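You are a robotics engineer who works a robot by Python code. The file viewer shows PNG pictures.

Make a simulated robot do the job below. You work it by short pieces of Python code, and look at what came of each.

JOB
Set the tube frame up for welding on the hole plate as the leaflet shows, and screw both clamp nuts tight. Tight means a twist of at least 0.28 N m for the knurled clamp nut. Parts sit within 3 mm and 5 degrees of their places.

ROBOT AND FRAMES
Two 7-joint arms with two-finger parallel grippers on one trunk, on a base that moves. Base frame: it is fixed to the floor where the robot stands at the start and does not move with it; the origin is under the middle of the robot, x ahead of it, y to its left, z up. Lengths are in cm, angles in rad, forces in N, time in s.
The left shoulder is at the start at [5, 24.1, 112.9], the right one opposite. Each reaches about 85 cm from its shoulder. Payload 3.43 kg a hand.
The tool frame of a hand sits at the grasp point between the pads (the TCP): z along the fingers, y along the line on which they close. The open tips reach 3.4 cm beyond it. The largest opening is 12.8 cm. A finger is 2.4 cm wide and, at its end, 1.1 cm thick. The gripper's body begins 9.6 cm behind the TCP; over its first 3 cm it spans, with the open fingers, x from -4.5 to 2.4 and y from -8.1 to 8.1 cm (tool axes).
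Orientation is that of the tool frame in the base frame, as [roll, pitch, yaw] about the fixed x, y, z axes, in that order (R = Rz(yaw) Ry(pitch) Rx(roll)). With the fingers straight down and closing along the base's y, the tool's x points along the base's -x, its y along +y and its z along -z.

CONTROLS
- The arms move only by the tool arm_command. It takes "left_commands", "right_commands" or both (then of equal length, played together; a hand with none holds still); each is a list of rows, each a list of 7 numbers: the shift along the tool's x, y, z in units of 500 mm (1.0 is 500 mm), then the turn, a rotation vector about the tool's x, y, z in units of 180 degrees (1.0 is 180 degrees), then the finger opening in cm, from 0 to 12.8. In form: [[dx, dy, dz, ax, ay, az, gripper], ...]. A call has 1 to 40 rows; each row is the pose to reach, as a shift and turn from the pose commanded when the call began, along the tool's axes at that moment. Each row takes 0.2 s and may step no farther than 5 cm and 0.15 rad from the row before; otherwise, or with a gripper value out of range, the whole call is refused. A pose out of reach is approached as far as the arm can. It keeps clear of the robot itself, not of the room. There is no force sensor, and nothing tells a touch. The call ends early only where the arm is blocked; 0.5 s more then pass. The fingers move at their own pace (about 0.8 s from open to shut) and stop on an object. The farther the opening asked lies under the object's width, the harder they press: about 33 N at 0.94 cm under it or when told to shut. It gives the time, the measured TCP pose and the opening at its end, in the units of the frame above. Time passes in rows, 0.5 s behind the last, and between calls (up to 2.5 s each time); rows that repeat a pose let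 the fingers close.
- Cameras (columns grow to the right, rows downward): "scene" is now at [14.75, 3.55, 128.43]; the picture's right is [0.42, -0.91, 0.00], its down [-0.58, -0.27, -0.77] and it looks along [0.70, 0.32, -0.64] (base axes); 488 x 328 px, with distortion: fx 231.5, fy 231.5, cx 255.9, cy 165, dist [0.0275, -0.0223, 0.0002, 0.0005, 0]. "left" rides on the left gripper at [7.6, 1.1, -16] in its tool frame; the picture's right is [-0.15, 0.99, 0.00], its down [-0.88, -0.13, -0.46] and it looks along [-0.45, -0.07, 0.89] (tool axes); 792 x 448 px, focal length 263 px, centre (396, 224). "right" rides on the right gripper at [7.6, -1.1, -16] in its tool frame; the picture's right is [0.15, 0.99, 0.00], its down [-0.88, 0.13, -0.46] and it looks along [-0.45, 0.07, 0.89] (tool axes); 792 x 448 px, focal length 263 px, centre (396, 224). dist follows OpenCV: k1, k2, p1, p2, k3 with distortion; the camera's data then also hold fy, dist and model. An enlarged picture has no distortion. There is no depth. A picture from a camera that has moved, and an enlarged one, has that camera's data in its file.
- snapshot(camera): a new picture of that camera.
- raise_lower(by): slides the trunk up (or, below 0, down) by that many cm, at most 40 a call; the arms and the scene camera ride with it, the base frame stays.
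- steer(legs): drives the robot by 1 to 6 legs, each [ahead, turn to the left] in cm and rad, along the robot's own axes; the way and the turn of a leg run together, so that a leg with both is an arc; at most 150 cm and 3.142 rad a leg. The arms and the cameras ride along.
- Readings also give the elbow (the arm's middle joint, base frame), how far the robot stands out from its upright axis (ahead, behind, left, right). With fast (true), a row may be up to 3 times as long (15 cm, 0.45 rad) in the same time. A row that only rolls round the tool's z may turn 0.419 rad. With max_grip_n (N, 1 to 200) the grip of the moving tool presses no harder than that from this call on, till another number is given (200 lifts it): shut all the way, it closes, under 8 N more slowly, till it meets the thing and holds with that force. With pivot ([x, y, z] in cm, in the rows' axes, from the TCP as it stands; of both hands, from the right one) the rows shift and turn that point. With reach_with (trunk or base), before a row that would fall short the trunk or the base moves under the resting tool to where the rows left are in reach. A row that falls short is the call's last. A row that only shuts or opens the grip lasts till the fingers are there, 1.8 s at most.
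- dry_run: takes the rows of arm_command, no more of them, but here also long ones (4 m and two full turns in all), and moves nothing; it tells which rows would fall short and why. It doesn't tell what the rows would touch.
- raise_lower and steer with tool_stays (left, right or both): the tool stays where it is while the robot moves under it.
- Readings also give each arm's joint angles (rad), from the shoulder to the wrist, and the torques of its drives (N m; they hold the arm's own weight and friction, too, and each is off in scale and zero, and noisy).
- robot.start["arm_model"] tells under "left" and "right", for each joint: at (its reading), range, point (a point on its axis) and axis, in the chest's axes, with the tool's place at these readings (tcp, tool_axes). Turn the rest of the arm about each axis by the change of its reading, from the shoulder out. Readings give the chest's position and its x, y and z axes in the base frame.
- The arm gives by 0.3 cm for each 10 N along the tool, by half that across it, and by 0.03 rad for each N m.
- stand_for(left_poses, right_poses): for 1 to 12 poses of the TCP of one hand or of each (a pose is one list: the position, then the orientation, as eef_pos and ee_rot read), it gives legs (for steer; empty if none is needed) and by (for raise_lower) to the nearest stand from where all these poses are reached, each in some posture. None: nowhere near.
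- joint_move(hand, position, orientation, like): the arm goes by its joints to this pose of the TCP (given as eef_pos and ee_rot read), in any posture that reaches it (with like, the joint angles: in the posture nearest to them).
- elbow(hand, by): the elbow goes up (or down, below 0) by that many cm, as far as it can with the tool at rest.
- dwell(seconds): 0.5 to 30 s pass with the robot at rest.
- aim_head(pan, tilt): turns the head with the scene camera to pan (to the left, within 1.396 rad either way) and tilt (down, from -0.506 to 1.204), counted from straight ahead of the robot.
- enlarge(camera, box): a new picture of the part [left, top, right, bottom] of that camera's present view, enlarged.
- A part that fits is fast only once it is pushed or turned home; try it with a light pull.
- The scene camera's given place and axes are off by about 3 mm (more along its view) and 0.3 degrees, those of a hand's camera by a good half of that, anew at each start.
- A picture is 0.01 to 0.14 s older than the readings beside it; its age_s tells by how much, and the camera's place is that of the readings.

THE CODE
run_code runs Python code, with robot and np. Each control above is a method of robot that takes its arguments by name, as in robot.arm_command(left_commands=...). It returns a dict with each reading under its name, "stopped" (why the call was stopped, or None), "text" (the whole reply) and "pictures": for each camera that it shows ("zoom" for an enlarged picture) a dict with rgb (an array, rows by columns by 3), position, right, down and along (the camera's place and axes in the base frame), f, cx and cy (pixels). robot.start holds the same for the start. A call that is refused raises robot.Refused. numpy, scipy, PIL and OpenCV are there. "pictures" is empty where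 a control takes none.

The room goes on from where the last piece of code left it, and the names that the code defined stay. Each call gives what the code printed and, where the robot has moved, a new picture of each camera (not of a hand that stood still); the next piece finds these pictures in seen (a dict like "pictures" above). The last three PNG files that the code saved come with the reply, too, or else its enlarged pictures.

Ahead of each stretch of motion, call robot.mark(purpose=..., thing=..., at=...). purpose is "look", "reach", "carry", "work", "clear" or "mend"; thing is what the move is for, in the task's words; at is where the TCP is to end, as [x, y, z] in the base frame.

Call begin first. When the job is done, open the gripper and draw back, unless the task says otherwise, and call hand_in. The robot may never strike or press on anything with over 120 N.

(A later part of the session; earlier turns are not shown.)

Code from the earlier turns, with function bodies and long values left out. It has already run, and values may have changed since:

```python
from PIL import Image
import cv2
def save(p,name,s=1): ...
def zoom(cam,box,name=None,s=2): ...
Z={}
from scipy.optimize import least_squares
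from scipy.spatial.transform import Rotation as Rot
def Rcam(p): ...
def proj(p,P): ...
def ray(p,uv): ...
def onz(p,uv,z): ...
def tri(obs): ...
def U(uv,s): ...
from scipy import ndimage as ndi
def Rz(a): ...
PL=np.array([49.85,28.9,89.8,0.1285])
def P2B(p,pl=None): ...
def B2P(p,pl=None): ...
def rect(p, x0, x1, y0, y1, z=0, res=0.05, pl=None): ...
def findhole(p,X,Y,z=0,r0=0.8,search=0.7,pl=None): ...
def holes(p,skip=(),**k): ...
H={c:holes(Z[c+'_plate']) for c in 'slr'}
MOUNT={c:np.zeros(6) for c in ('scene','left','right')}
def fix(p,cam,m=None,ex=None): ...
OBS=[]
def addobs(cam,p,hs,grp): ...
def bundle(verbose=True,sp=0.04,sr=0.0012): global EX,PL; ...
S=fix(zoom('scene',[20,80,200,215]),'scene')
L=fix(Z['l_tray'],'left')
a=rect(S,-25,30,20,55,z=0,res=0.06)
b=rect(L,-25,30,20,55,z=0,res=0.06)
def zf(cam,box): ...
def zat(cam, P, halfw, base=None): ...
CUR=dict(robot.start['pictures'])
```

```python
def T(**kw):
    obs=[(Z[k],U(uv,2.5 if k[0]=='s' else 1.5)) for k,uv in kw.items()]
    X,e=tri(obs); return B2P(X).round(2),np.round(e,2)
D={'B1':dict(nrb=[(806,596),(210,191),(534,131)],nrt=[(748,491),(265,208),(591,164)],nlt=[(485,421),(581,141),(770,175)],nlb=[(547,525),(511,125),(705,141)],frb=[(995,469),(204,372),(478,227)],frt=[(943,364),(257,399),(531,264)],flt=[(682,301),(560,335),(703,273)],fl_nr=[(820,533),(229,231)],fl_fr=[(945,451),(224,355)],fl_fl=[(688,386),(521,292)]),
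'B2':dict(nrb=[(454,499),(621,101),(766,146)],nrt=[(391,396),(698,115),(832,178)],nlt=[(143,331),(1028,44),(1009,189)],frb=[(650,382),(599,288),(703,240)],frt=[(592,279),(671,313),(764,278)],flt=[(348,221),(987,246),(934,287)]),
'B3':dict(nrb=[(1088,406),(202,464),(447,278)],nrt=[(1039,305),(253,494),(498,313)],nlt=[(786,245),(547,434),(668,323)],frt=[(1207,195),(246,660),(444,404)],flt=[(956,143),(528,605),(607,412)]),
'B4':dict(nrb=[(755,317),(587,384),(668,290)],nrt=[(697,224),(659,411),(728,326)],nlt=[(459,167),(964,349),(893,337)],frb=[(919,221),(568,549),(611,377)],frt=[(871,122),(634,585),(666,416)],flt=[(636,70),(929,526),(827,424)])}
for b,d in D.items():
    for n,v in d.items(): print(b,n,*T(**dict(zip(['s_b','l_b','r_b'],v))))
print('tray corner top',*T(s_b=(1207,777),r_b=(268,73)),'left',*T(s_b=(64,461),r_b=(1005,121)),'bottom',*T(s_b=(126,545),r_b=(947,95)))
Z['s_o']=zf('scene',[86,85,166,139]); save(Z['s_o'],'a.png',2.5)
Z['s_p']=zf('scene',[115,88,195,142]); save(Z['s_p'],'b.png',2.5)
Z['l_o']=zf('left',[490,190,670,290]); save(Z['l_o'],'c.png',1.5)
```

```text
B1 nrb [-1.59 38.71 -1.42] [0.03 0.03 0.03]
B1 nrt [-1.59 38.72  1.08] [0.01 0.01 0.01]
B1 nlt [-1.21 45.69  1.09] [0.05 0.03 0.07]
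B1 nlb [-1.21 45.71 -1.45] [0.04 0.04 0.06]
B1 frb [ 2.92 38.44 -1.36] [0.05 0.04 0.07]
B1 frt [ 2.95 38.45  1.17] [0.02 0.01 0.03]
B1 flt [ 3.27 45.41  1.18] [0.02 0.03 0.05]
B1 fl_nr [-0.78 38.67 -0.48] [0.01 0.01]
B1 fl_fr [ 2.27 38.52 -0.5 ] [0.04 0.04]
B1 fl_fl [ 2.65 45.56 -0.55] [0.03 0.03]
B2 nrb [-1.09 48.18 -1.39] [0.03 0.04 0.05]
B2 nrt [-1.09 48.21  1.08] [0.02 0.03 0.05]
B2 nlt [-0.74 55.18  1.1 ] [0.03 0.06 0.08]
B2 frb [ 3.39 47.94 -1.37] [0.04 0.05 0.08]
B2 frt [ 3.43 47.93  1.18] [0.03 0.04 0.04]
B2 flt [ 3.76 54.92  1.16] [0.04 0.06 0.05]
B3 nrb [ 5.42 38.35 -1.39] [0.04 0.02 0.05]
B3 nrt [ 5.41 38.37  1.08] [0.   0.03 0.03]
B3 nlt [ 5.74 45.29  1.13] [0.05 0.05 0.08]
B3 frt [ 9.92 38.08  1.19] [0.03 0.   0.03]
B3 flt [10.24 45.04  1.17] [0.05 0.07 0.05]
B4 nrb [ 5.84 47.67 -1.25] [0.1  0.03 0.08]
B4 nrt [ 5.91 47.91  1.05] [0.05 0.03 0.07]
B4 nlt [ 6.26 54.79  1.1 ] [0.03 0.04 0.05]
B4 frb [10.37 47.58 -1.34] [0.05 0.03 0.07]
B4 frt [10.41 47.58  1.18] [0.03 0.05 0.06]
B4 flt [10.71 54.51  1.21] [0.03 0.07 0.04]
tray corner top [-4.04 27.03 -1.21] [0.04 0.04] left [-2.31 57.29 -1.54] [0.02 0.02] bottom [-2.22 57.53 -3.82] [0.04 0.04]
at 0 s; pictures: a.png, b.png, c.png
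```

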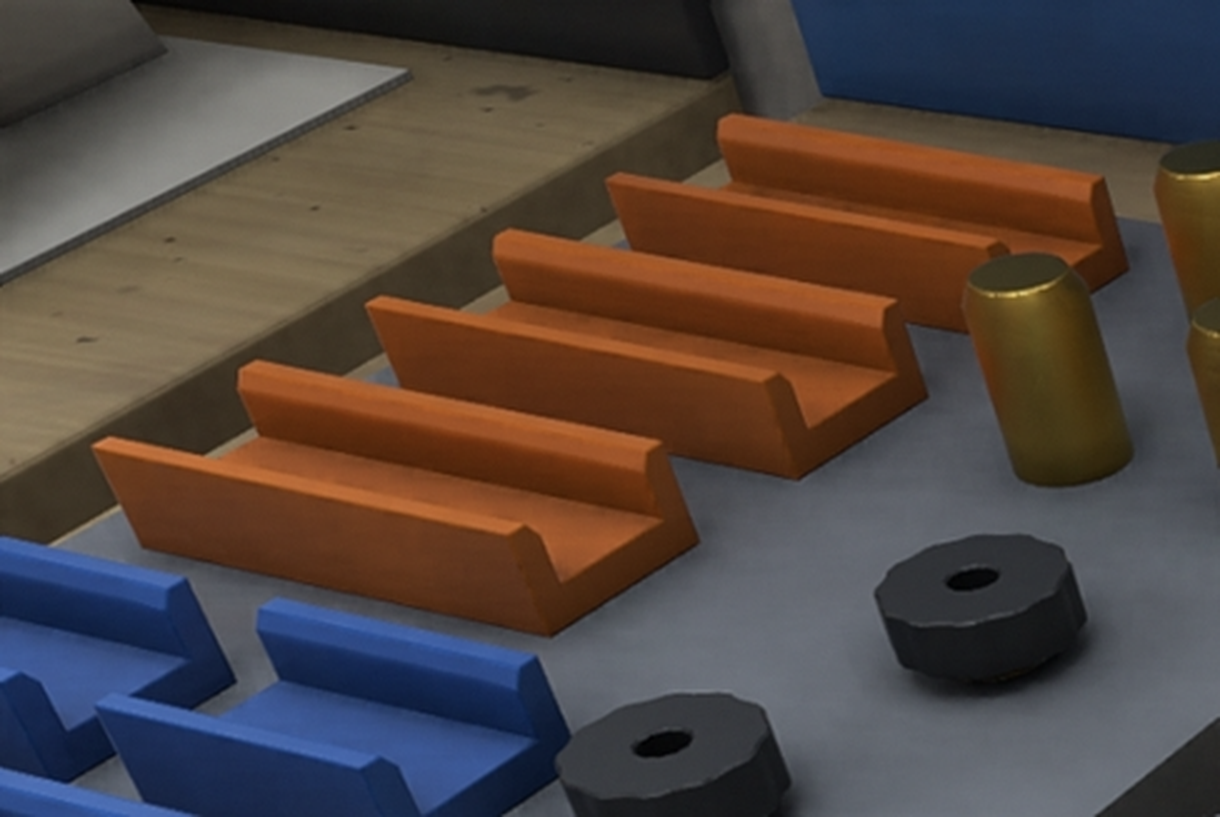

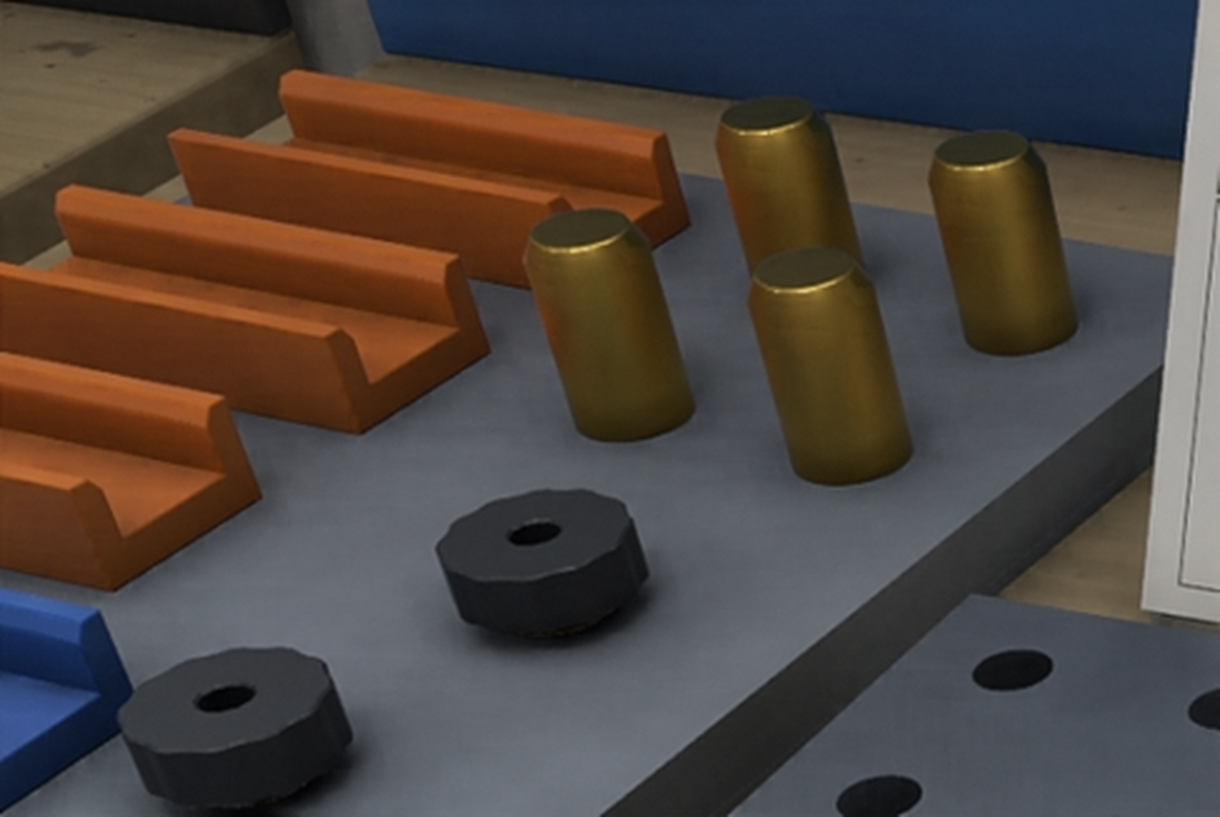

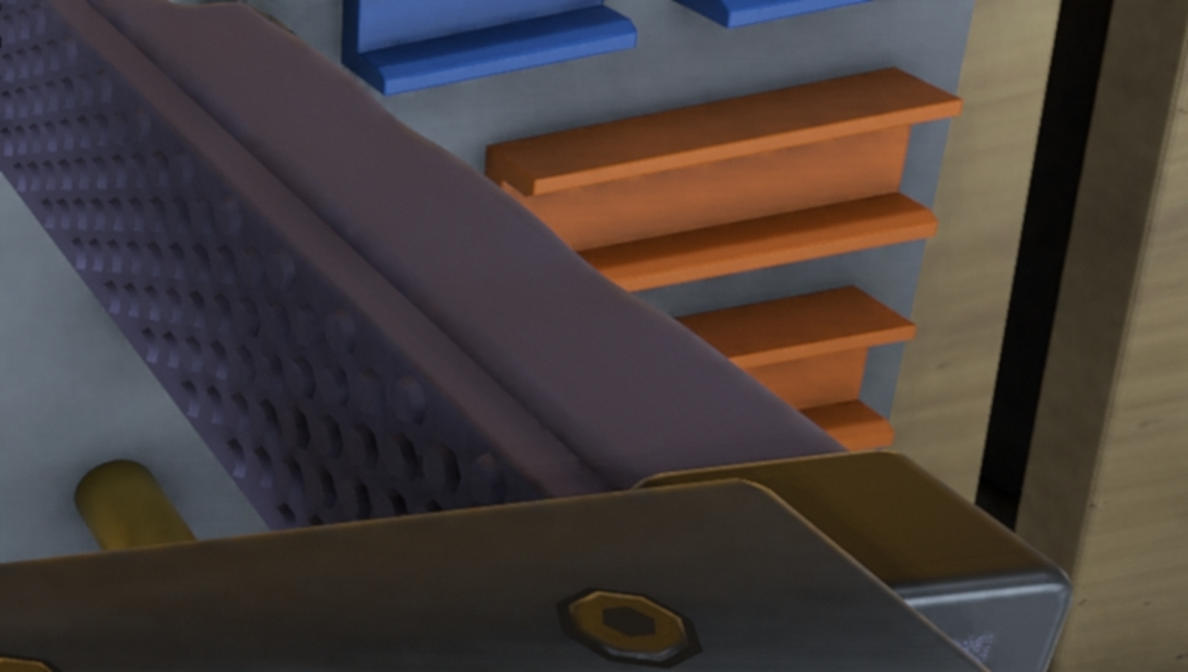

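```python
def ON(k,uv,z):
    return B2P(onz(Z[k],U(uv,2.5 if k[0]=='s' else 1.5),PL[2]+z)).round(2)
print('O1 nlt',*T(s_o=(93,445),l_o=(962,99)),'nrt',*T(s_o=(510,535),l_o=(536,181)),'nrb',*T(s_o=(550,635),l_o=(488,147)),'flt',*T(s_o=(256,360),l_o=(934,234)),'nlb',*T(s_o=(143,548),l_o=(895,68)))
print('O2 nlt',*T(s_o=(366,304),l_o=(915,325)),'flt',*T(s_o=(509,229),l_o=(891,443)))
for n,pts,bt in (('O1',[(93,445),(510,535),(661,440),(256,360)],[(550,635),(698,540)]),('O2',[(366,304),(767,380),(897,299),(509,229)],[(799,479),(929,396)]),('O3',[(607,179),(989,250),(1103,175),(733,114)],[(1129,267)])):
    print(n,[ON('s_o',p,1.13) for p in pts],[ON('s_o',p,-1.38) for p in bt])
for n,top,bl,br in (('P1',(580,228),(576,424),(694,405)),('P2',(804,270),(793,468),(913,448)),('P3',(766,115),None,None),('P4',(981,149),(966,339),(1077,322))):
    if bl:
        a,b=ON('s_p',bl,-1.38),ON('s_p',br,-1.38); print(n,(a+b)/2,np.linalg.norm(a-b))
    print('   top',[ON('s_p',top,z) for z in (3.2,3.6,4.0)])
print('N1',*T(s_p=(225,698),r_b=(350,369)),'N2',*T(s_p=(534,532),r_b=(237,506)))
Z['s_t1']=zf('scene',[322,160,472,232]); save(Z['s_t1'],'a.png',2.5)
Z['s_t2']=zf('scene',[325,105,440,182]); save(Z['s_t2'],'b.png',2.5)
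Z['r_t']=zf('right',[235,225,395,315]); save(Z['r_t'],'c.png',1.5)
```

```text
O1 nlt [14.61 54.29  1.17] [0.01 0.01] nrt [14.12 42.46  1.03] [0.01 0.01] nrb [14.08 42.43 -1.42] [0.04 0.04] flt [19.13 54.05  1.18] [0.02 0.02] nlb [14.74 54.45 -1.53] [0.04 0.04]
O2 nlt [22.41 53.91  1.15] [0.03 0.03] flt [26.92 53.67  1.17] [0.02 0.02]
O1 [array([14.65, 54.37,  1.13]), array([13.97, 42.3 ,  1.13]), array([18.61, 42.22,  1.13]), array([19.19, 54.16,  1.13])] [array([13.99, 42.38, -1.38]), array([18.55, 42.18, -1.38])]
O2 [array([22.4 , 53.94,  1.13]), array([21.83, 41.92,  1.13]), array([26.39, 41.8 ,  1.13]), array([26.96, 53.74,  1.13])] [array([21.73, 41.91, -1.38]), array([26.3 , 41.69, -1.38])]
O3 [array([30.22, 53.54,  1.13]), array([29.43, 41.4 ,  1.13]), array([34.18, 41.41,  1.13]), array([34.72, 53.29,  1.13])] [array([34.15, 41.37, -1.38])]
P1 [24.51  36.265 -1.38 ] 2.7004629232781516
   top [array([24.85, 36.55,  3.2 ]), array([24.14, 35.91,  3.6 ]), array([23.42, 35.26,  4.  ])]
P2 [24.14  30.025 -1.38 ] 2.7285344051340106
   top [array([24.44, 30.29,  3.2 ]), array([23.73, 29.71,  3.6 ]), array([23.02, 29.13,  4.  ])]
   top [array([31.74, 36.15,  3.2 ]), array([30.95, 35.51,  3.6 ]), array([30.15, 34.87,  4.  ])]
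P4 [31.16  29.705 -1.38 ] 2.7200183822908244
   top [array([31.5 , 29.98,  3.2 ]), array([30.71, 29.41,  3.6 ]), array([29.92, 28.83,  4.  ])]
N1 [ 8.87 34.43  0.33] [0.01 0.01] N2 [16.26 32.42  0.5 ] [0.01 0.01]
at 0 s; pictures: a.png, b.png, c.png
```

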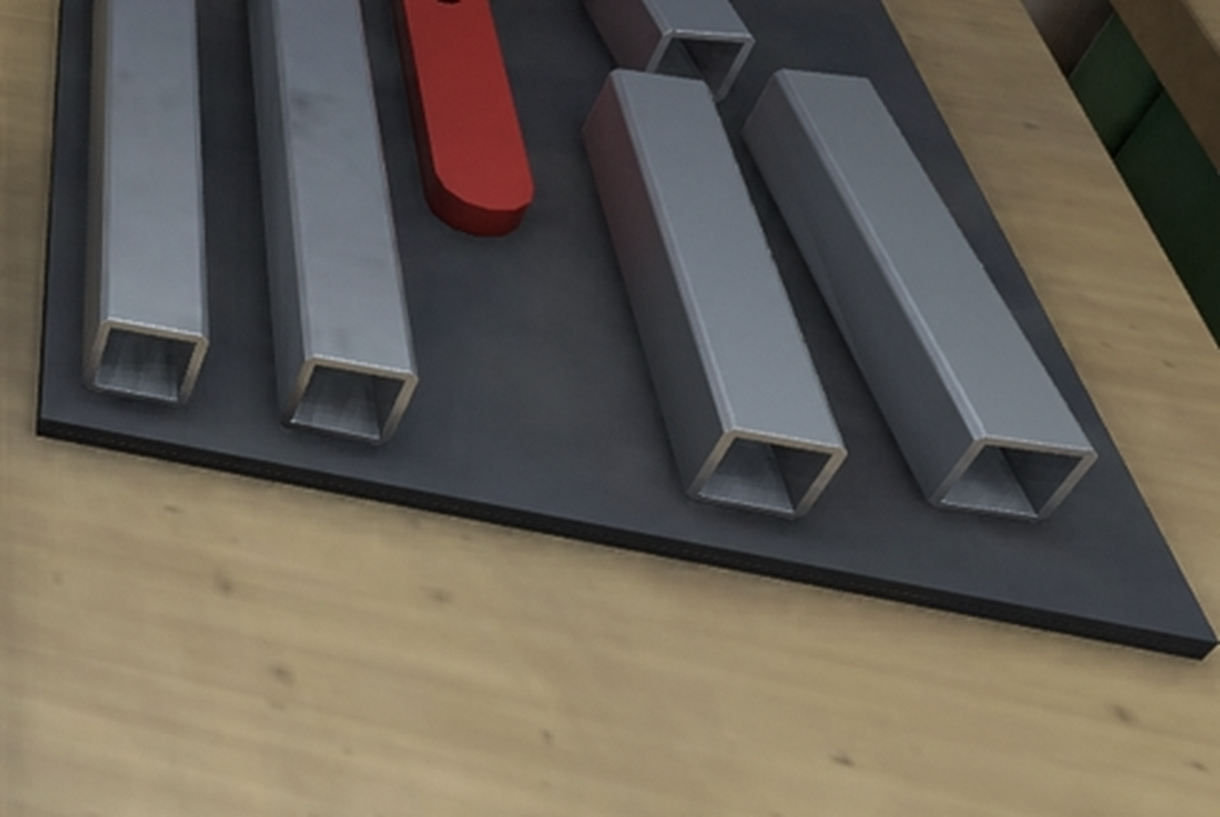

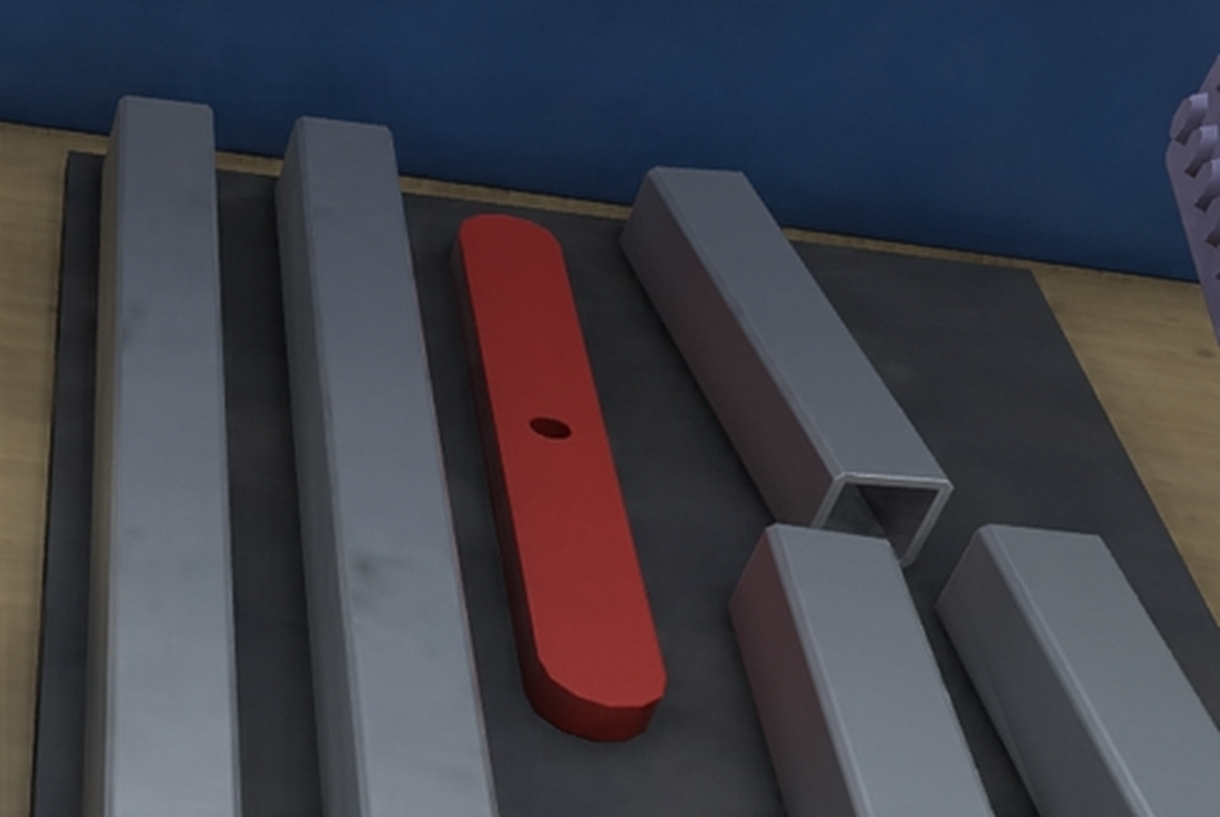

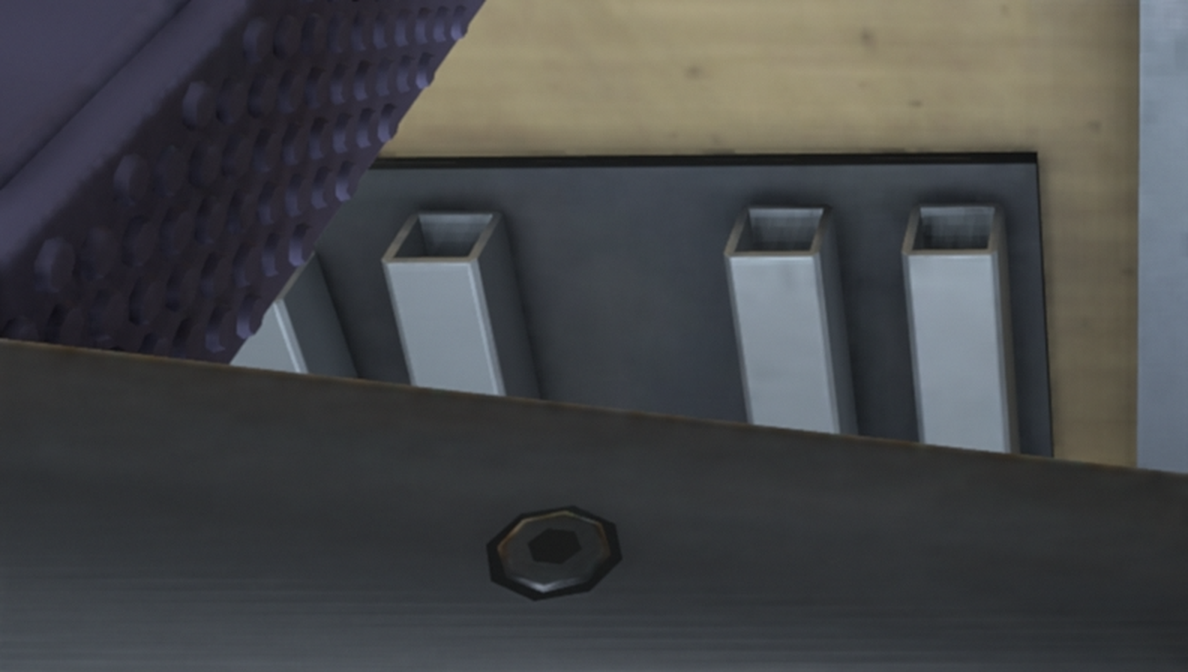

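```python
print('T1 tl',*T(s_t1=(103,319),r_t=(1000,251)),'tr',*T(s_t1=(210,335),r_t=(902,253)),'br',*T(s_t1=(187,405),r_t=(917,205)),'bl',*T(s_t1=(85,388),r_t=(1001,204)))
print('T2 tl',*T(s_t1=(309,356),r_t=(816,255)),'tr',*T(s_t1=(420,374),r_t=(724,255)),'br',*T(s_t1=(385,445),r_t=(747,207)))
print('T3 tl',*T(s_t1=(730,429),r_t=(474,262)),'tr',*T(s_t1=(848,450),r_t=(382,261)),'br',*T(s_t1=(798,519),r_t=(418,211)))
print('mat',*T(s_t1=(37,435),r_t=(1038,151)))
Z['s_s']=zf('scene',[165,135,285,200]); save(Z['s_s'],'a.png',2.5)
Z['r_s']=zf('right',[405,225,505,281]); save(Z['r_s'],'b.png',1.5)
Z['r_base']=zf('right',[170,0,640,200]); save(Z['r_base'],'c.png',1.5)
```

```text
T1 tl [  4.24 -26.88   0.38] [0.1 0.1] tr [  4.26 -29.84   0.55] [0.02 0.02] br [  4.48 -29.85  -2.52] [0.11 0.11] bl [  4.58 -27.07  -2.79] [0.03 0.03]
T2 tl [  4.68 -32.62   0.12] [0.03 0.03] tr [  4.54 -35.44   0.4 ] [0.04 0.04] br [  4.91 -35.46  -2.89] [0.08 0.08]
T3 tl [  5.18 -43.44   0.06] [0.06 0.06] tr [  5.08 -46.23   0.22] [0.04 0.04] br [  5.1  -46.15  -2.65] [0.07 0.07]
mat [  3.   -25.9   -3.55] [0.05 0.05]
at 0 s; pictures: a.png, b.png, c.png
```

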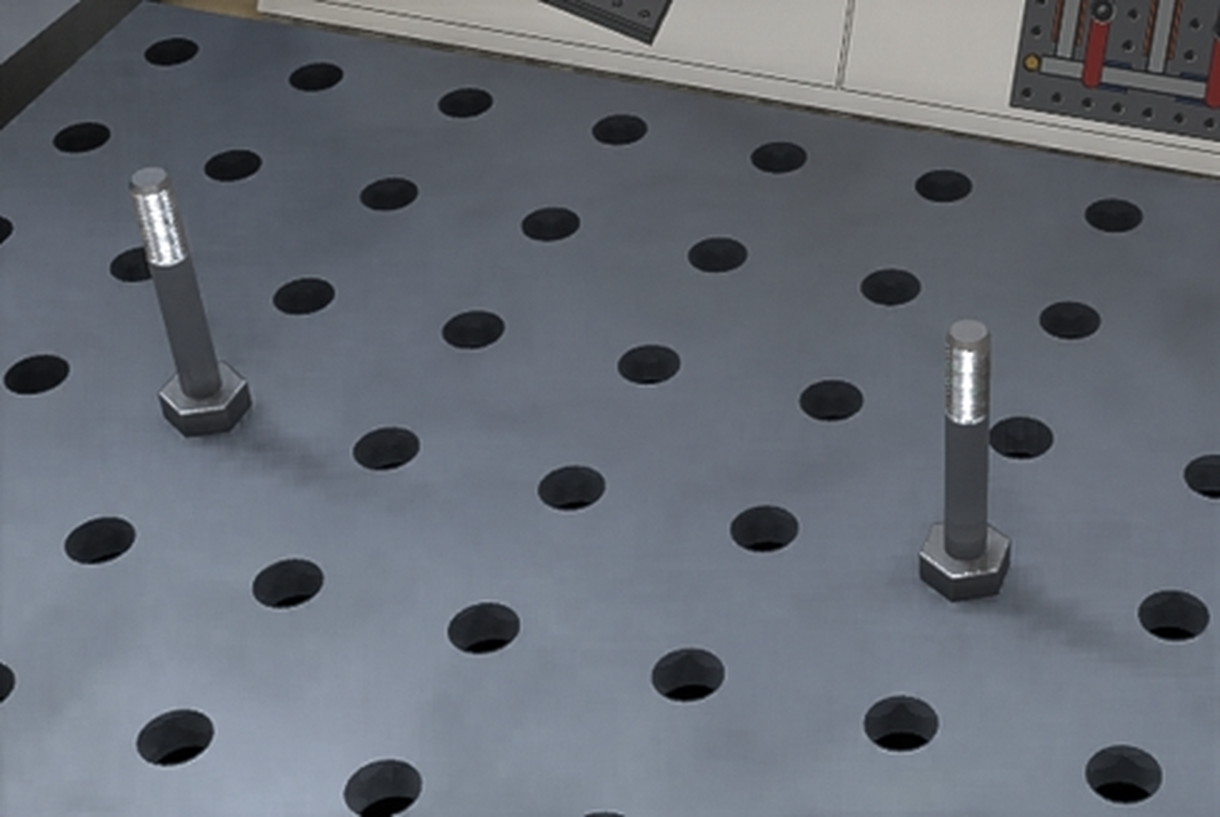

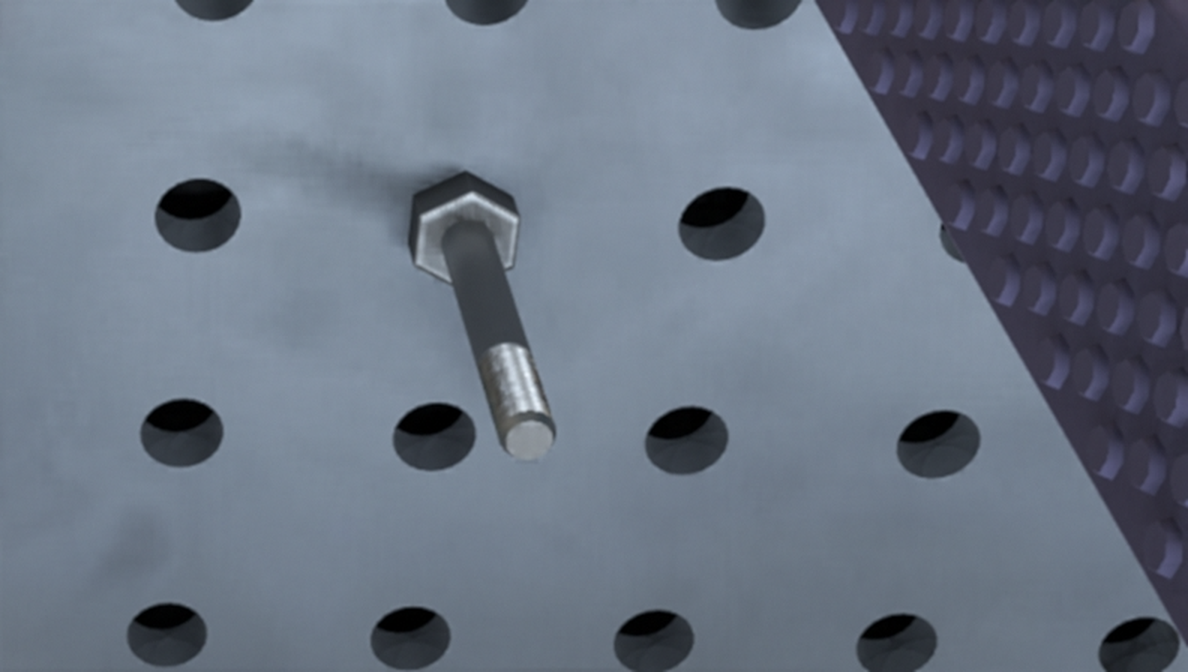

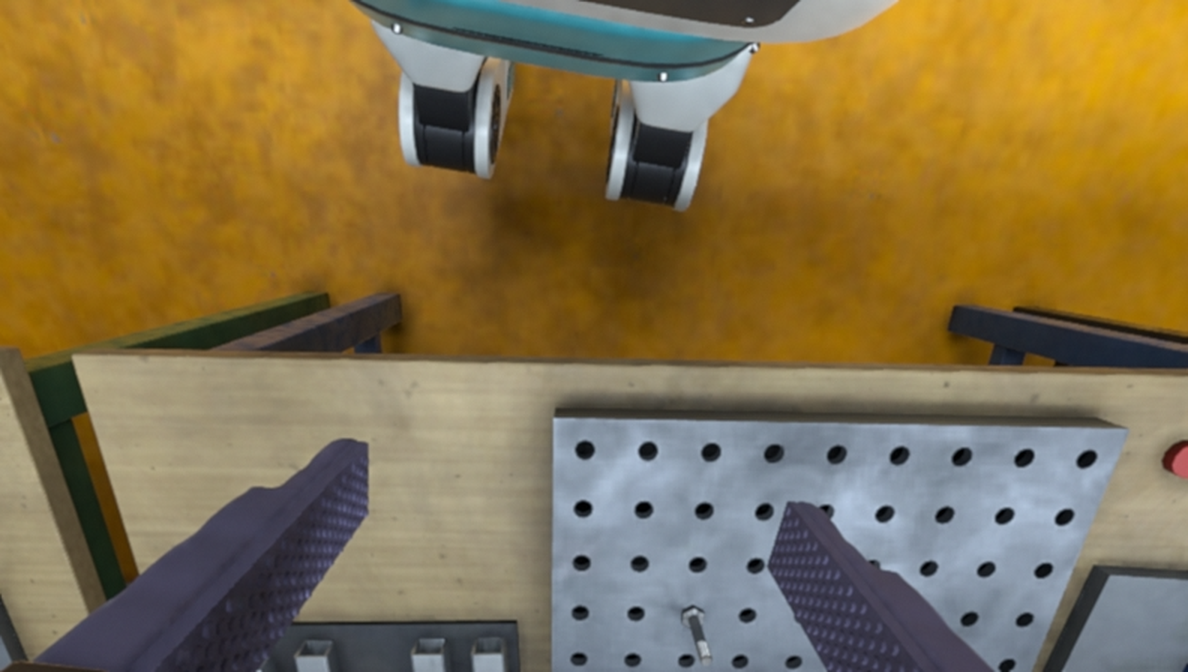

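```python
print('stud R top',*T(s_s=(968,332),r_s=(529,438)))
def onaxis(p,uv,X,Y):
    d=ray(p,uv); o=p['position']; A=P2B([X,Y,0]); t=((A-o)[:2]@d[:2])/(d[:2]@d[:2]); q=o+t*d
    return B2P(q).round(2)
print(onaxis(Z['s_s'],U((968,332),2.5),0,-10),onaxis(Z['s_s'],U((149,178),2.5),0,10),'thread start',onaxis(Z['s_s'],U((967,411),2.5),0,-10))
print('stud dia',np.linalg.norm(ON('s_s',(946,412),5.)-ON('s_s',(989,412),5.)))
print('table edge',[ON('r_base',p,-3.6) for p in [(74,353),(600,362),(1180,372)]])
print('legs',[B2P(onz(Z['r_base'],U(p,1.5),0)).round(1) for p in [(400,295),(400,322),(952,305),(950,330)]])
for n,ps in dict(T1=[('s_t1',(103,319)),('s_t1',(210,335)),('s_t2',(120,96)),('s_t2',(213,105))],T2=[('s_t1',(309,356)),('s_t1',(420,374)),('s_t2',(299,117)),('s_t2',(391,126))],
  T3=[('s_t1',(730,429)),('s_t1',(848,450)),('s_t2',(770,523)),('s_t2',(888,540))],T4=[('s_t1',(980,437)),('s_t1',(1098,453)),('s_t2',(987,524)),('s_t2',(1101,536))],T5=[('s_t2',(840,472)),('s_t2',(952,484)),('s_t2',(653,167)),('s_t2',(742,173))]).items():
    print(n,[ON(k,p,0.1)[:2] for k,p in ps])
print('strap2 hole',ON('s_t2',(550,428),-1.6),'ends',ON('s_t2',(502,214),-1.6),ON('s_t2',(612,710),-1.6))
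print('wall',ON('s_t2',(0,121),-3.6),ON('s_t2',(1200,280),-3.6))
print('leaflet bottom',[B2P(onz(fix(CUR['scene'],'scene'),p,PL[2]-3.6)).round(1) for p in [(191,130),(312,151)]])
def Rtool(psi,tilt=0):
    # fingers down; psi: turn about the vertical from the start's orientation (base frame)
    return Rz(psi)@np.diag([-1.,1,-1])
def pose(P,R): return list(map(float,np.r_[P,Rot.from_matrix(R).as_euler('xyz')]))
def pp(X,Y,z,psi): return pose(P2B([X,Y,z]),Rtool(psi+PL[3]))
h=np.pi/2
for name,l in dict(a=[pp(32,47.4,2.5,-h),pp(31,29.5,4,0),pp(1,51,2.5,-h),pp(0,-15,4,0),pp(10,-20,6,0),pp(-10,-20,6,0)],b=[pp(32,47.4,2.5,-h)],c=[pp(32,47.4,2.5,-h),pp(0,15,4,0),pp(0,0,4,0)]).items():
    try: print(name,robot.stand_for(left_poses=l)['text'])
    except Exception as e: print(name,e)
```

```text
stud R top [ 0.07 -9.96  7.07] [0.02 0.02]
[  0.   -10.     7.13] [-0.   10.    7.12] thread start [  0.   -10.01   4.9 ]
stud dia 0.9396275858019498
table edge [array([-21.04, -60.52,  -3.6 ]), array([-21.15, -18.89,  -3.6 ]), array([-21.26,  27.72,  -3.6 ])]
legs [array([-18.1, -54.7, -89.5]), array([-13.1, -55.2, -89.5]), array([-18.4,  54.4, -89.5]), array([-13.7,  55.3, -89.5])]
T1 [array([  4.54, -27.02]), array([  4.76, -29.97]), array([ 41.58, -25.92]), array([ 41.82, -28.89])]
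T2 [array([  4.7 , -32.65]), array([  4.87, -35.59]), array([ 41.77, -31.61]), array([ 42.  , -34.48])]
T3 [array([  5.12, -43.47]), array([  5.21, -46.34]), array([ 22.01, -42.99]), array([ 22.1 , -45.78])]
T4 [array([  6.77, -49.87]), array([  7.05, -52.72]), array([ 23.61, -48.37]), array([ 23.89, -51.07])]
T5 [array([ 25.03, -45.12]), array([ 25.3 , -47.87]), array([ 41.53, -42.35]), array([ 41.94, -45.  ])]
strap2 hole [ 27.77 -38.66  -1.6 ] ends [ 40.29 -38.26  -1.6 ] [ 15.14 -39.04  -1.6 ]
wall [ 46.01 -22.36  -3.6 ] [ 46.28 -60.55  -3.6 ]
leaflet bottom [array([22.2, 21.5, -3.6]), array([ 22. , -20.4,  -3.6])]
a legs: [[0.0, 1.429], [53.03, 0.0], [0.0, -3.0]]
by: -10.0
b legs: [[0.0, 1.429], [53.03, 0.0], [0.0, -1.691]]
by: 0.0
c legs: [[0.0, -1.571], [-60.0, 0.0], [0.0, 0.524]]
by: 0.0
at 0 s; pictures: scene
```

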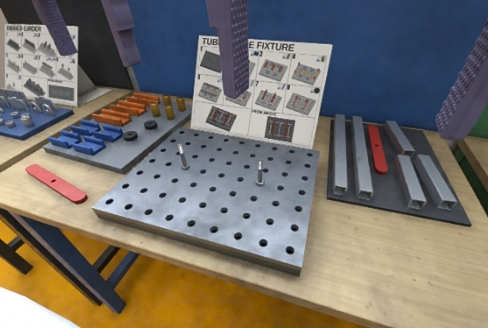

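```python
AM=robot.start['arm_model']
def fk(hand,q,full=False):
    m=AM[hand]; R=np.eye(3); t=np.zeros(3); pts=[]; axs=[]
    for a,p,ax,qq in zip(m['at'],m['point'],m['axis'],q):
        ax=np.array(ax)/np.linalg.norm(ax); p=np.array(p)
        pts.append(R@p+t); axs.append(R@ax)
        th=qq-a; K=np.array([[0,-ax[2],ax[1]],[ax[2],0,-ax[0]],[-ax[1],ax[0],0]])
        Rj=np.eye(3)+np.sin(th)*K+(1-np.cos(th))*K@K
        t=R@(p-Rj@p)+t; R=R@Rj
    P=R@np.array(m['tcp'])+t; Rt=R@np.array(m['tool_axes']).T
    return (P,Rt,np.array(pts),np.array(axs)) if full else (P,Rt)
def ik(hand,P,R,q0,it=80,margin=0.05):
    rg=np.array(AM[hand]['range']); lo=rg[:,0]+margin; hi=rg[:,1]-margin; q=np.clip(np.array(q0,float),lo,hi)
    for k in range(it):
        p,r,pts,axs=fk(hand,q,True)
        e=np.r_[(P-p)/30,Rot.from_matrix(R@r.T).as_rotvec()]
        if np.linalg.norm(e)<2e-4: break
        J=np.vstack([np.cross(axs,p-pts).T/30,axs.T])
        free=np.ones(7)
        for _ in range(3):
            Jf=J*free; dq=Jf.T@np.linalg.solve(Jf@Jf.T+1e-3*np.eye(6),e)
            bad=((q+dq<lo)&(q<=lo+1e-9))|((q+dq>hi)&(q>=hi-1e-9))
            if not bad.any(): break
            free[bad]=0
        dq*=min(1,0.3/max(np.abs(dq).max(),1e-9)); q=np.clip(q+dq,lo,hi)
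    return q,np.linalg.norm(e)
for hd in ('left','right'):
    q=np.array(AM[hd]['at']); 
    ds=[]
    for q4 in (0.035,0.1,0.3,0.5,0.7,1.0,1.5,2.0,2.5):
        q[3]=q4; _,_,pts,_=fk(hd,q,True); ds.append(round(np.linalg.norm(pts[5]-pts[1]),1))
    print(hd,ds)
Z['l_base']=zf('left',[0,0,380,130]); save(Z['l_base'],'a.png',1.5)
Z['r_base2']=zf('right',[290,0,540,100]); save(Z['r_base2'],'b.png',1.5)
for Xq in (36,40,44,48,52):
    try:
        r=robot.stand_for(left_poses=[pp(Xq,30,12,0)],right_poses=[pp(Xq-12,-15,12,0)]); 
        x=y=th=0.
        for a,t in r['legs']: th+=t; x+=a*np.cos(th); y+=a*np.sin(th)
        print(Xq,r['text'],B2P([x,y,0]).round(1),round(th-PL[3],2))
    except Exception as e: print(Xq,e)
```

```text
left [np.float64(61.1), np.float64(61.1), np.float64(60.9), np.float64(60.1), np.float64(58.7), np.float64(55.5), np.float64(47.4), np.float64(36.3), np.float64(23.1)]
right [np.float64(61.1), np.float64(61.1), np.float64(60.9), np.float64(60.1), np.float64(58.7), np.float64(55.5), np.float64(47.4), np.float64(36.3), np.float64(23.0)]
36 'NoneType' object is not iterable
40 'NoneType' object is not iterable
44 'NoneType' object is not iterable
48 'NoneType' object is not iterable
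52 'NoneType' object is not iterable
at 0 s; pictures: scene, a.png, b.png
```

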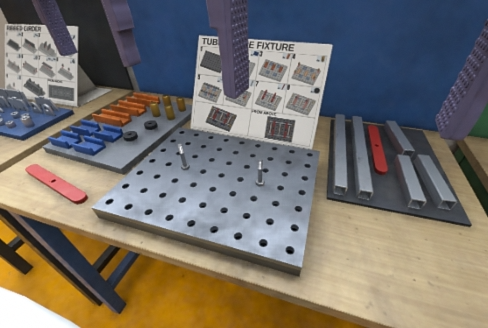

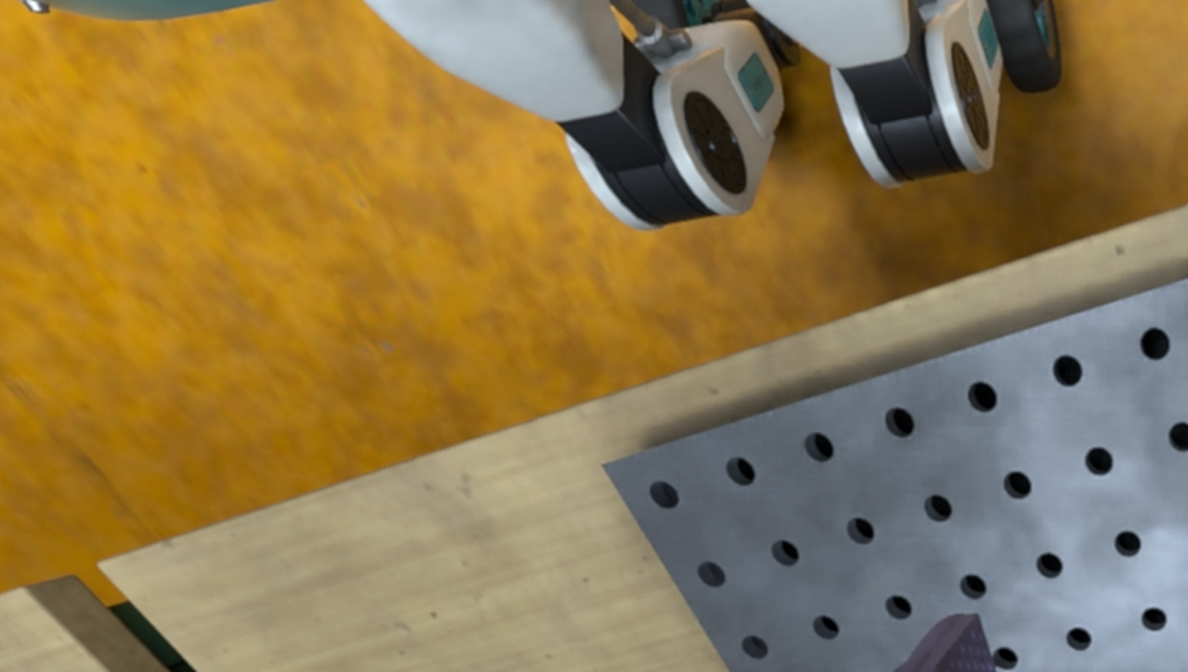

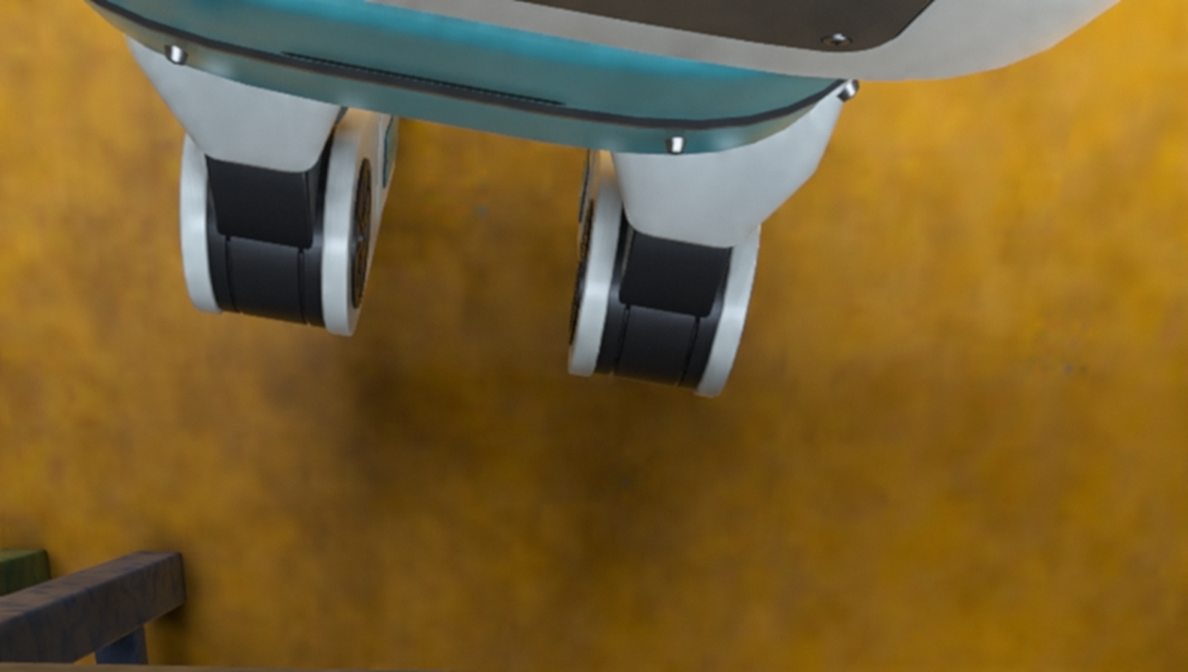

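```python
for uv in [(175,53),(677,146),(849,90)]: print(uv,tri([(Z['l_base'],U((38,5),1.5)),(Z['r_base2'],U(uv,1.5))]))
print('knee',tri([(Z['l_base'],U((886,186),1.5)),(Z['r_base2'],U((578,376),1.5))]))
def sf(**k):
    r=robot.stand_for(**k)
    if r.get('legs') is None: return None
    x=y=th=0.
    for a,t in r['legs']: th+=t; x+=a*np.cos(th); y+=a*np.sin(th)
    return B2P([x,y,0])[:2].round(1),round((th-PL[3]+np.pi)%(2*np.pi)-np.pi,2),r['by']
for Xq in (16,20,24,28): print('both',Xq,sf(left_poses=[pp(Xq,25,12,0)],right_poses=[pp(Xq,-30,12,0)]))
for Xq in (30,35,40,45): 
    print('left',Xq,sf(left_poses=[pp(Xq,30,5,0)]),'right',sf(right_poses=[pp(Xq,-35,5,0)]))
print('B',sf(right_poses=[pp(33.4,-45,2,0),pp(0,15,6,0),pp(10,0,6,h),pp(15,-50,2,0)]))
```

```text
(175, 53) (array([13.82672524, -7.54546529, 92.53166195]), [0.03701836115341457, 0.03701836115341291])
(677, 146) (array([ 17.52469134,   6.64930221, 105.47421231]), [1.3324284110023465, 1.3324284110023485])
(849, 90) (array([ 17.61237781,   9.55940533, 108.36860358]), [2.3119984628988295, 2.3119984628988397])
knee (array([18.52487326,  8.54864118, 42.02543157]), [0.06939872571296565, 0.06939872571296382])
both 16 (array([-35.7,  -1.9]), np.float64(-0.13), 10.0)
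both 20 (array([-35.7,  -1.9]), np.float64(-0.13), 10.0)
both 24 (array([-35.7,  -1.9]), np.float64(-0.13), 10.0)
both 28 None
left 30 (array([-41.2,  13.9]), np.float64(-1.17), -10.0) right (array([-38.5, -24.2]), np.float64(1.44), -10.0)
left 35 (array([-41.2,  13.9]), np.float64(-1.17), -10.0) right (array([-39.5, -31.7]), np.float64(1.44), -10.0)
left 40 None right (array([-39.5, -31.7]), np.float64(1.44), -10.0)
left 45 None right None
B (array([-39.5, -31.7]), np.float64(1.44), -10.0)
at 0 s; pictures: scene
```

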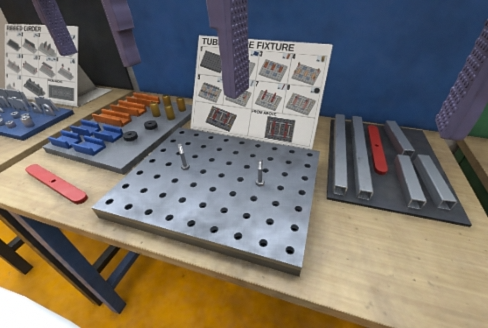

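```python
print([onz(Z['r_base2'],U(p,1.5),92.5).round(1) for p in [(90,0),(175,62),(400,112),(680,154),(790,135),(850,98)]])
Z['s_f']=zf('scene',[0,0,280,110]); save(Z['s_f'],'a.png',2.5)
Z['l_f']=zf('left',[170,150,650,330]); save(Z['l_f'],'b.png',1.5)
Z['r_f']=zf('right',[170,150,650,330]); save(Z['r_f'],'c.png',1.5)
ST=robot.start
def hp(hand,st=None):
    st=ST if st is None else st
    return np.array(st[hand+'_eef_pos'],float),Rot.from_euler('xyz',st[hand+'_ee_rot']).as_matrix()
for hd,k in (('left','l_f'),('right','r_f')):
    P,R=hp(hd)
    print(hd,[((proj(Z[k],P+R@np.array([x,y,3.4]))[0]+.5)*1.5-.5).round() for y in (-6.4,6.4) for x in (1.2,-1.2)])
```

```text
[array([ 13. , -10.1,  92.5]), array([14.1, -7.6, 92.5]), array([14.3, -0.6, 92.5]), array([14.1,  8.2, 92.5]), array([13.1, 11.5, 92.5]), array([11.9, 13.1, 92.5])]
left [array([346., 228.]), array([367., 295.]), array([754., 170.]), array([755., 243.])]
right [array([354., 174.]), array([353., 247.]), array([764., 232.]), array([743., 299.])]
at 0 s; pictures: a.png, b.png, c.png
```

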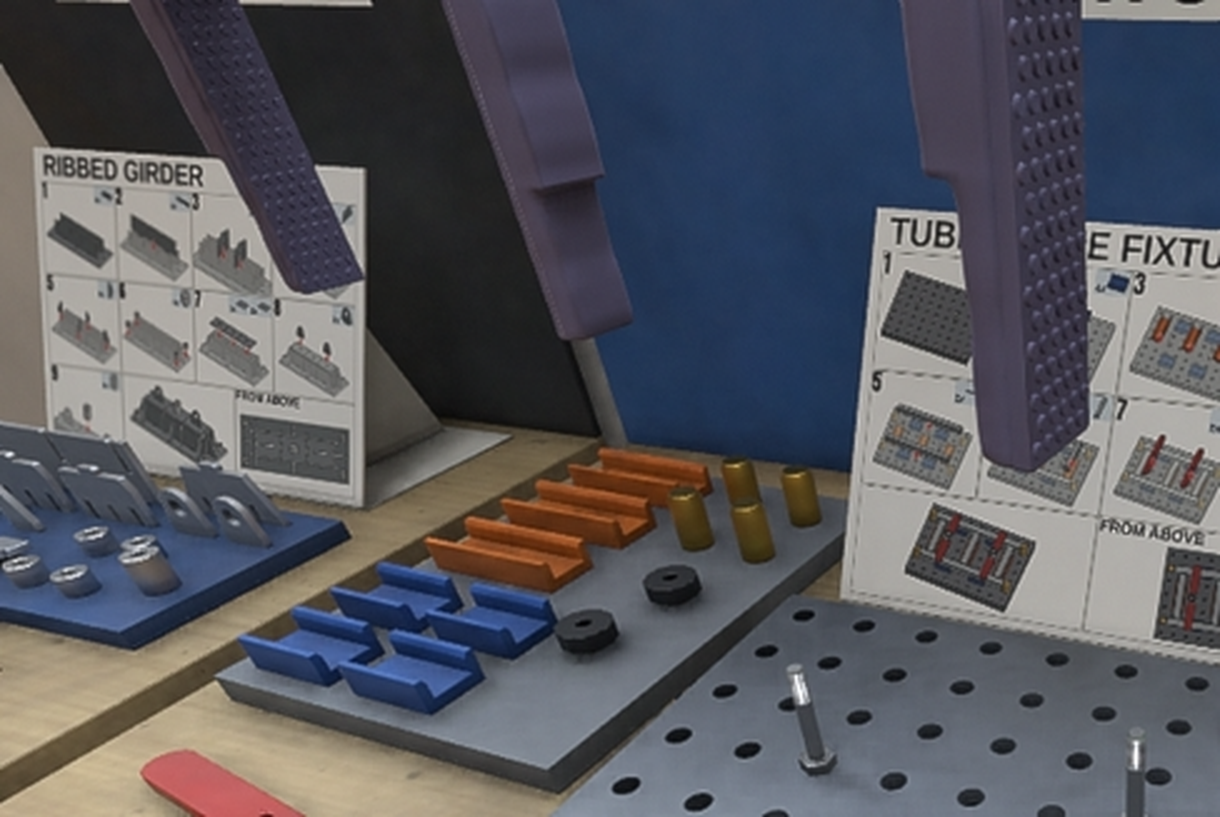

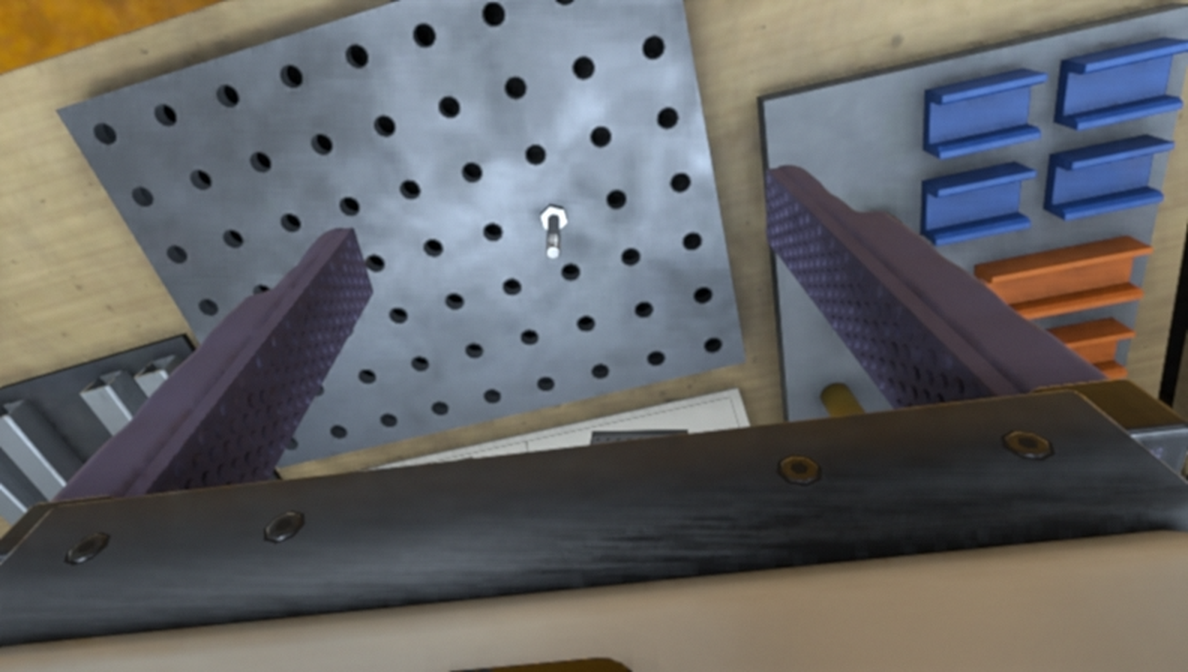

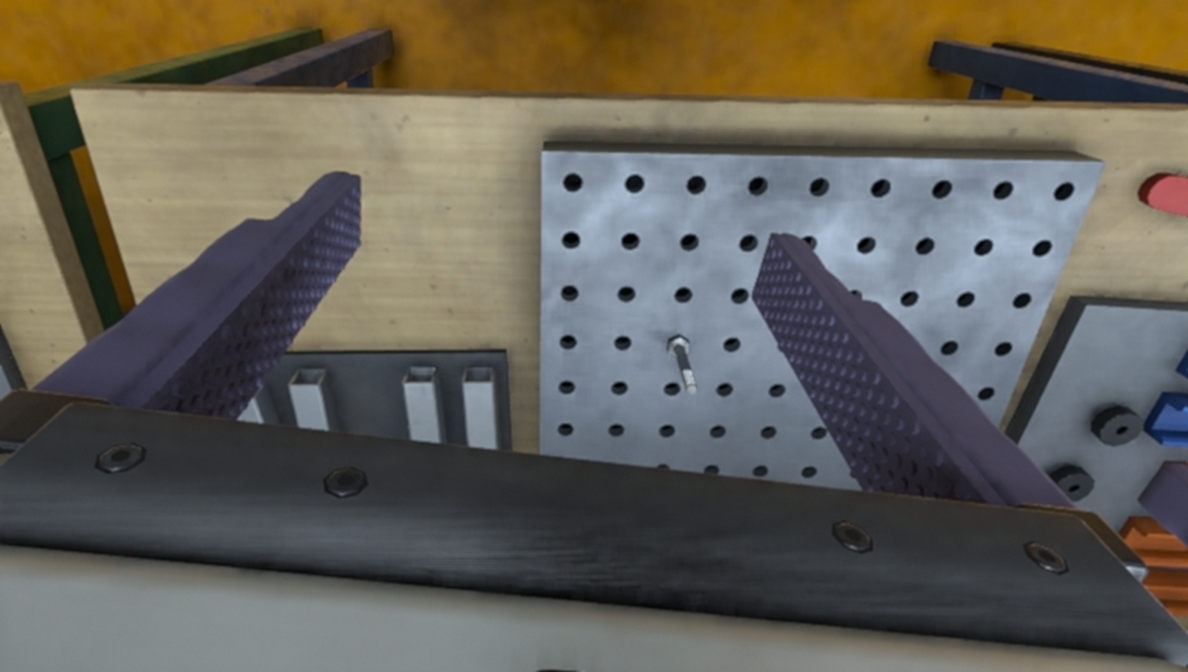

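```python
def draw(p,segs,s=2,col=(0,255,0),im=None):
    if im is None: im=cv2.resize(np.asarray(p['rgb']).astype(np.uint8),None,fx=s,fy=s,interpolation=cv2.INTER_CUBIC)
    for a,b in segs:
        if min((np.array(a)-p['position'])@p['along'],(np.array(b)-p['position'])@p['along'])<1: continue
        uv=(proj(p,[a,b])+.5)*s-.5
        cv2.line(im,tuple((uv[0]*16).astype(int)),tuple((uv[1]*16).astype(int)),col,1,cv2.LINE_AA,4)
    return im
def boxsegs(P,R,x,y,z):
    c=[P+R@np.array([a,b,d]) for a in x for b in y for d in z]
    return [(c[i],c[j]) for i in range(8) for j in range(i+1,8) if bin(i^j).count('1')==1]
def fingersegs(hand,st=None):
    st=ST if st is None else st
    P,R=hp(hand,st); w=st[hand+'_gripper_width']/2
    return boxsegs(P,R,(-1.2,1.2),(w,w+1.1),(-0.8,3.4))+boxsegs(P,R,(-1.2,1.2),(-w,-w-1.1),(-0.8,3.4))
ims=[]
for hd in ('left','right'):
    P,R=hp(hd); row=[]
    for y in (-6.9,6.9):
        p=zat(hd,P+R@np.array([0,y,1.8]),66); Z[f'{hd[0]}_tip{int(y>0)}']=p
        row.append(draw(p,fingersegs(hd),1))
    ims.append(np.hstack(row))
Image.fromarray(np.vstack(ims)).save('a.png')
row=[]
for hd,y in (('left',-6.9),('left',6.9),('right',6.9),('right',-6.9)):
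    P,R=hp(hd); p=zat('scene',P+R@np.array([0,y,1.8]),60 if hd=='right' else 41); row.append(draw(p,fingersegs(hd),1.5)[:488,:730])
Image.fromarray(np.vstack([np.hstack(row[:2]),np.hstack(row[2:])])).save('b.png')
```

```text
at 0 s; pictures: a.png, b.png
```

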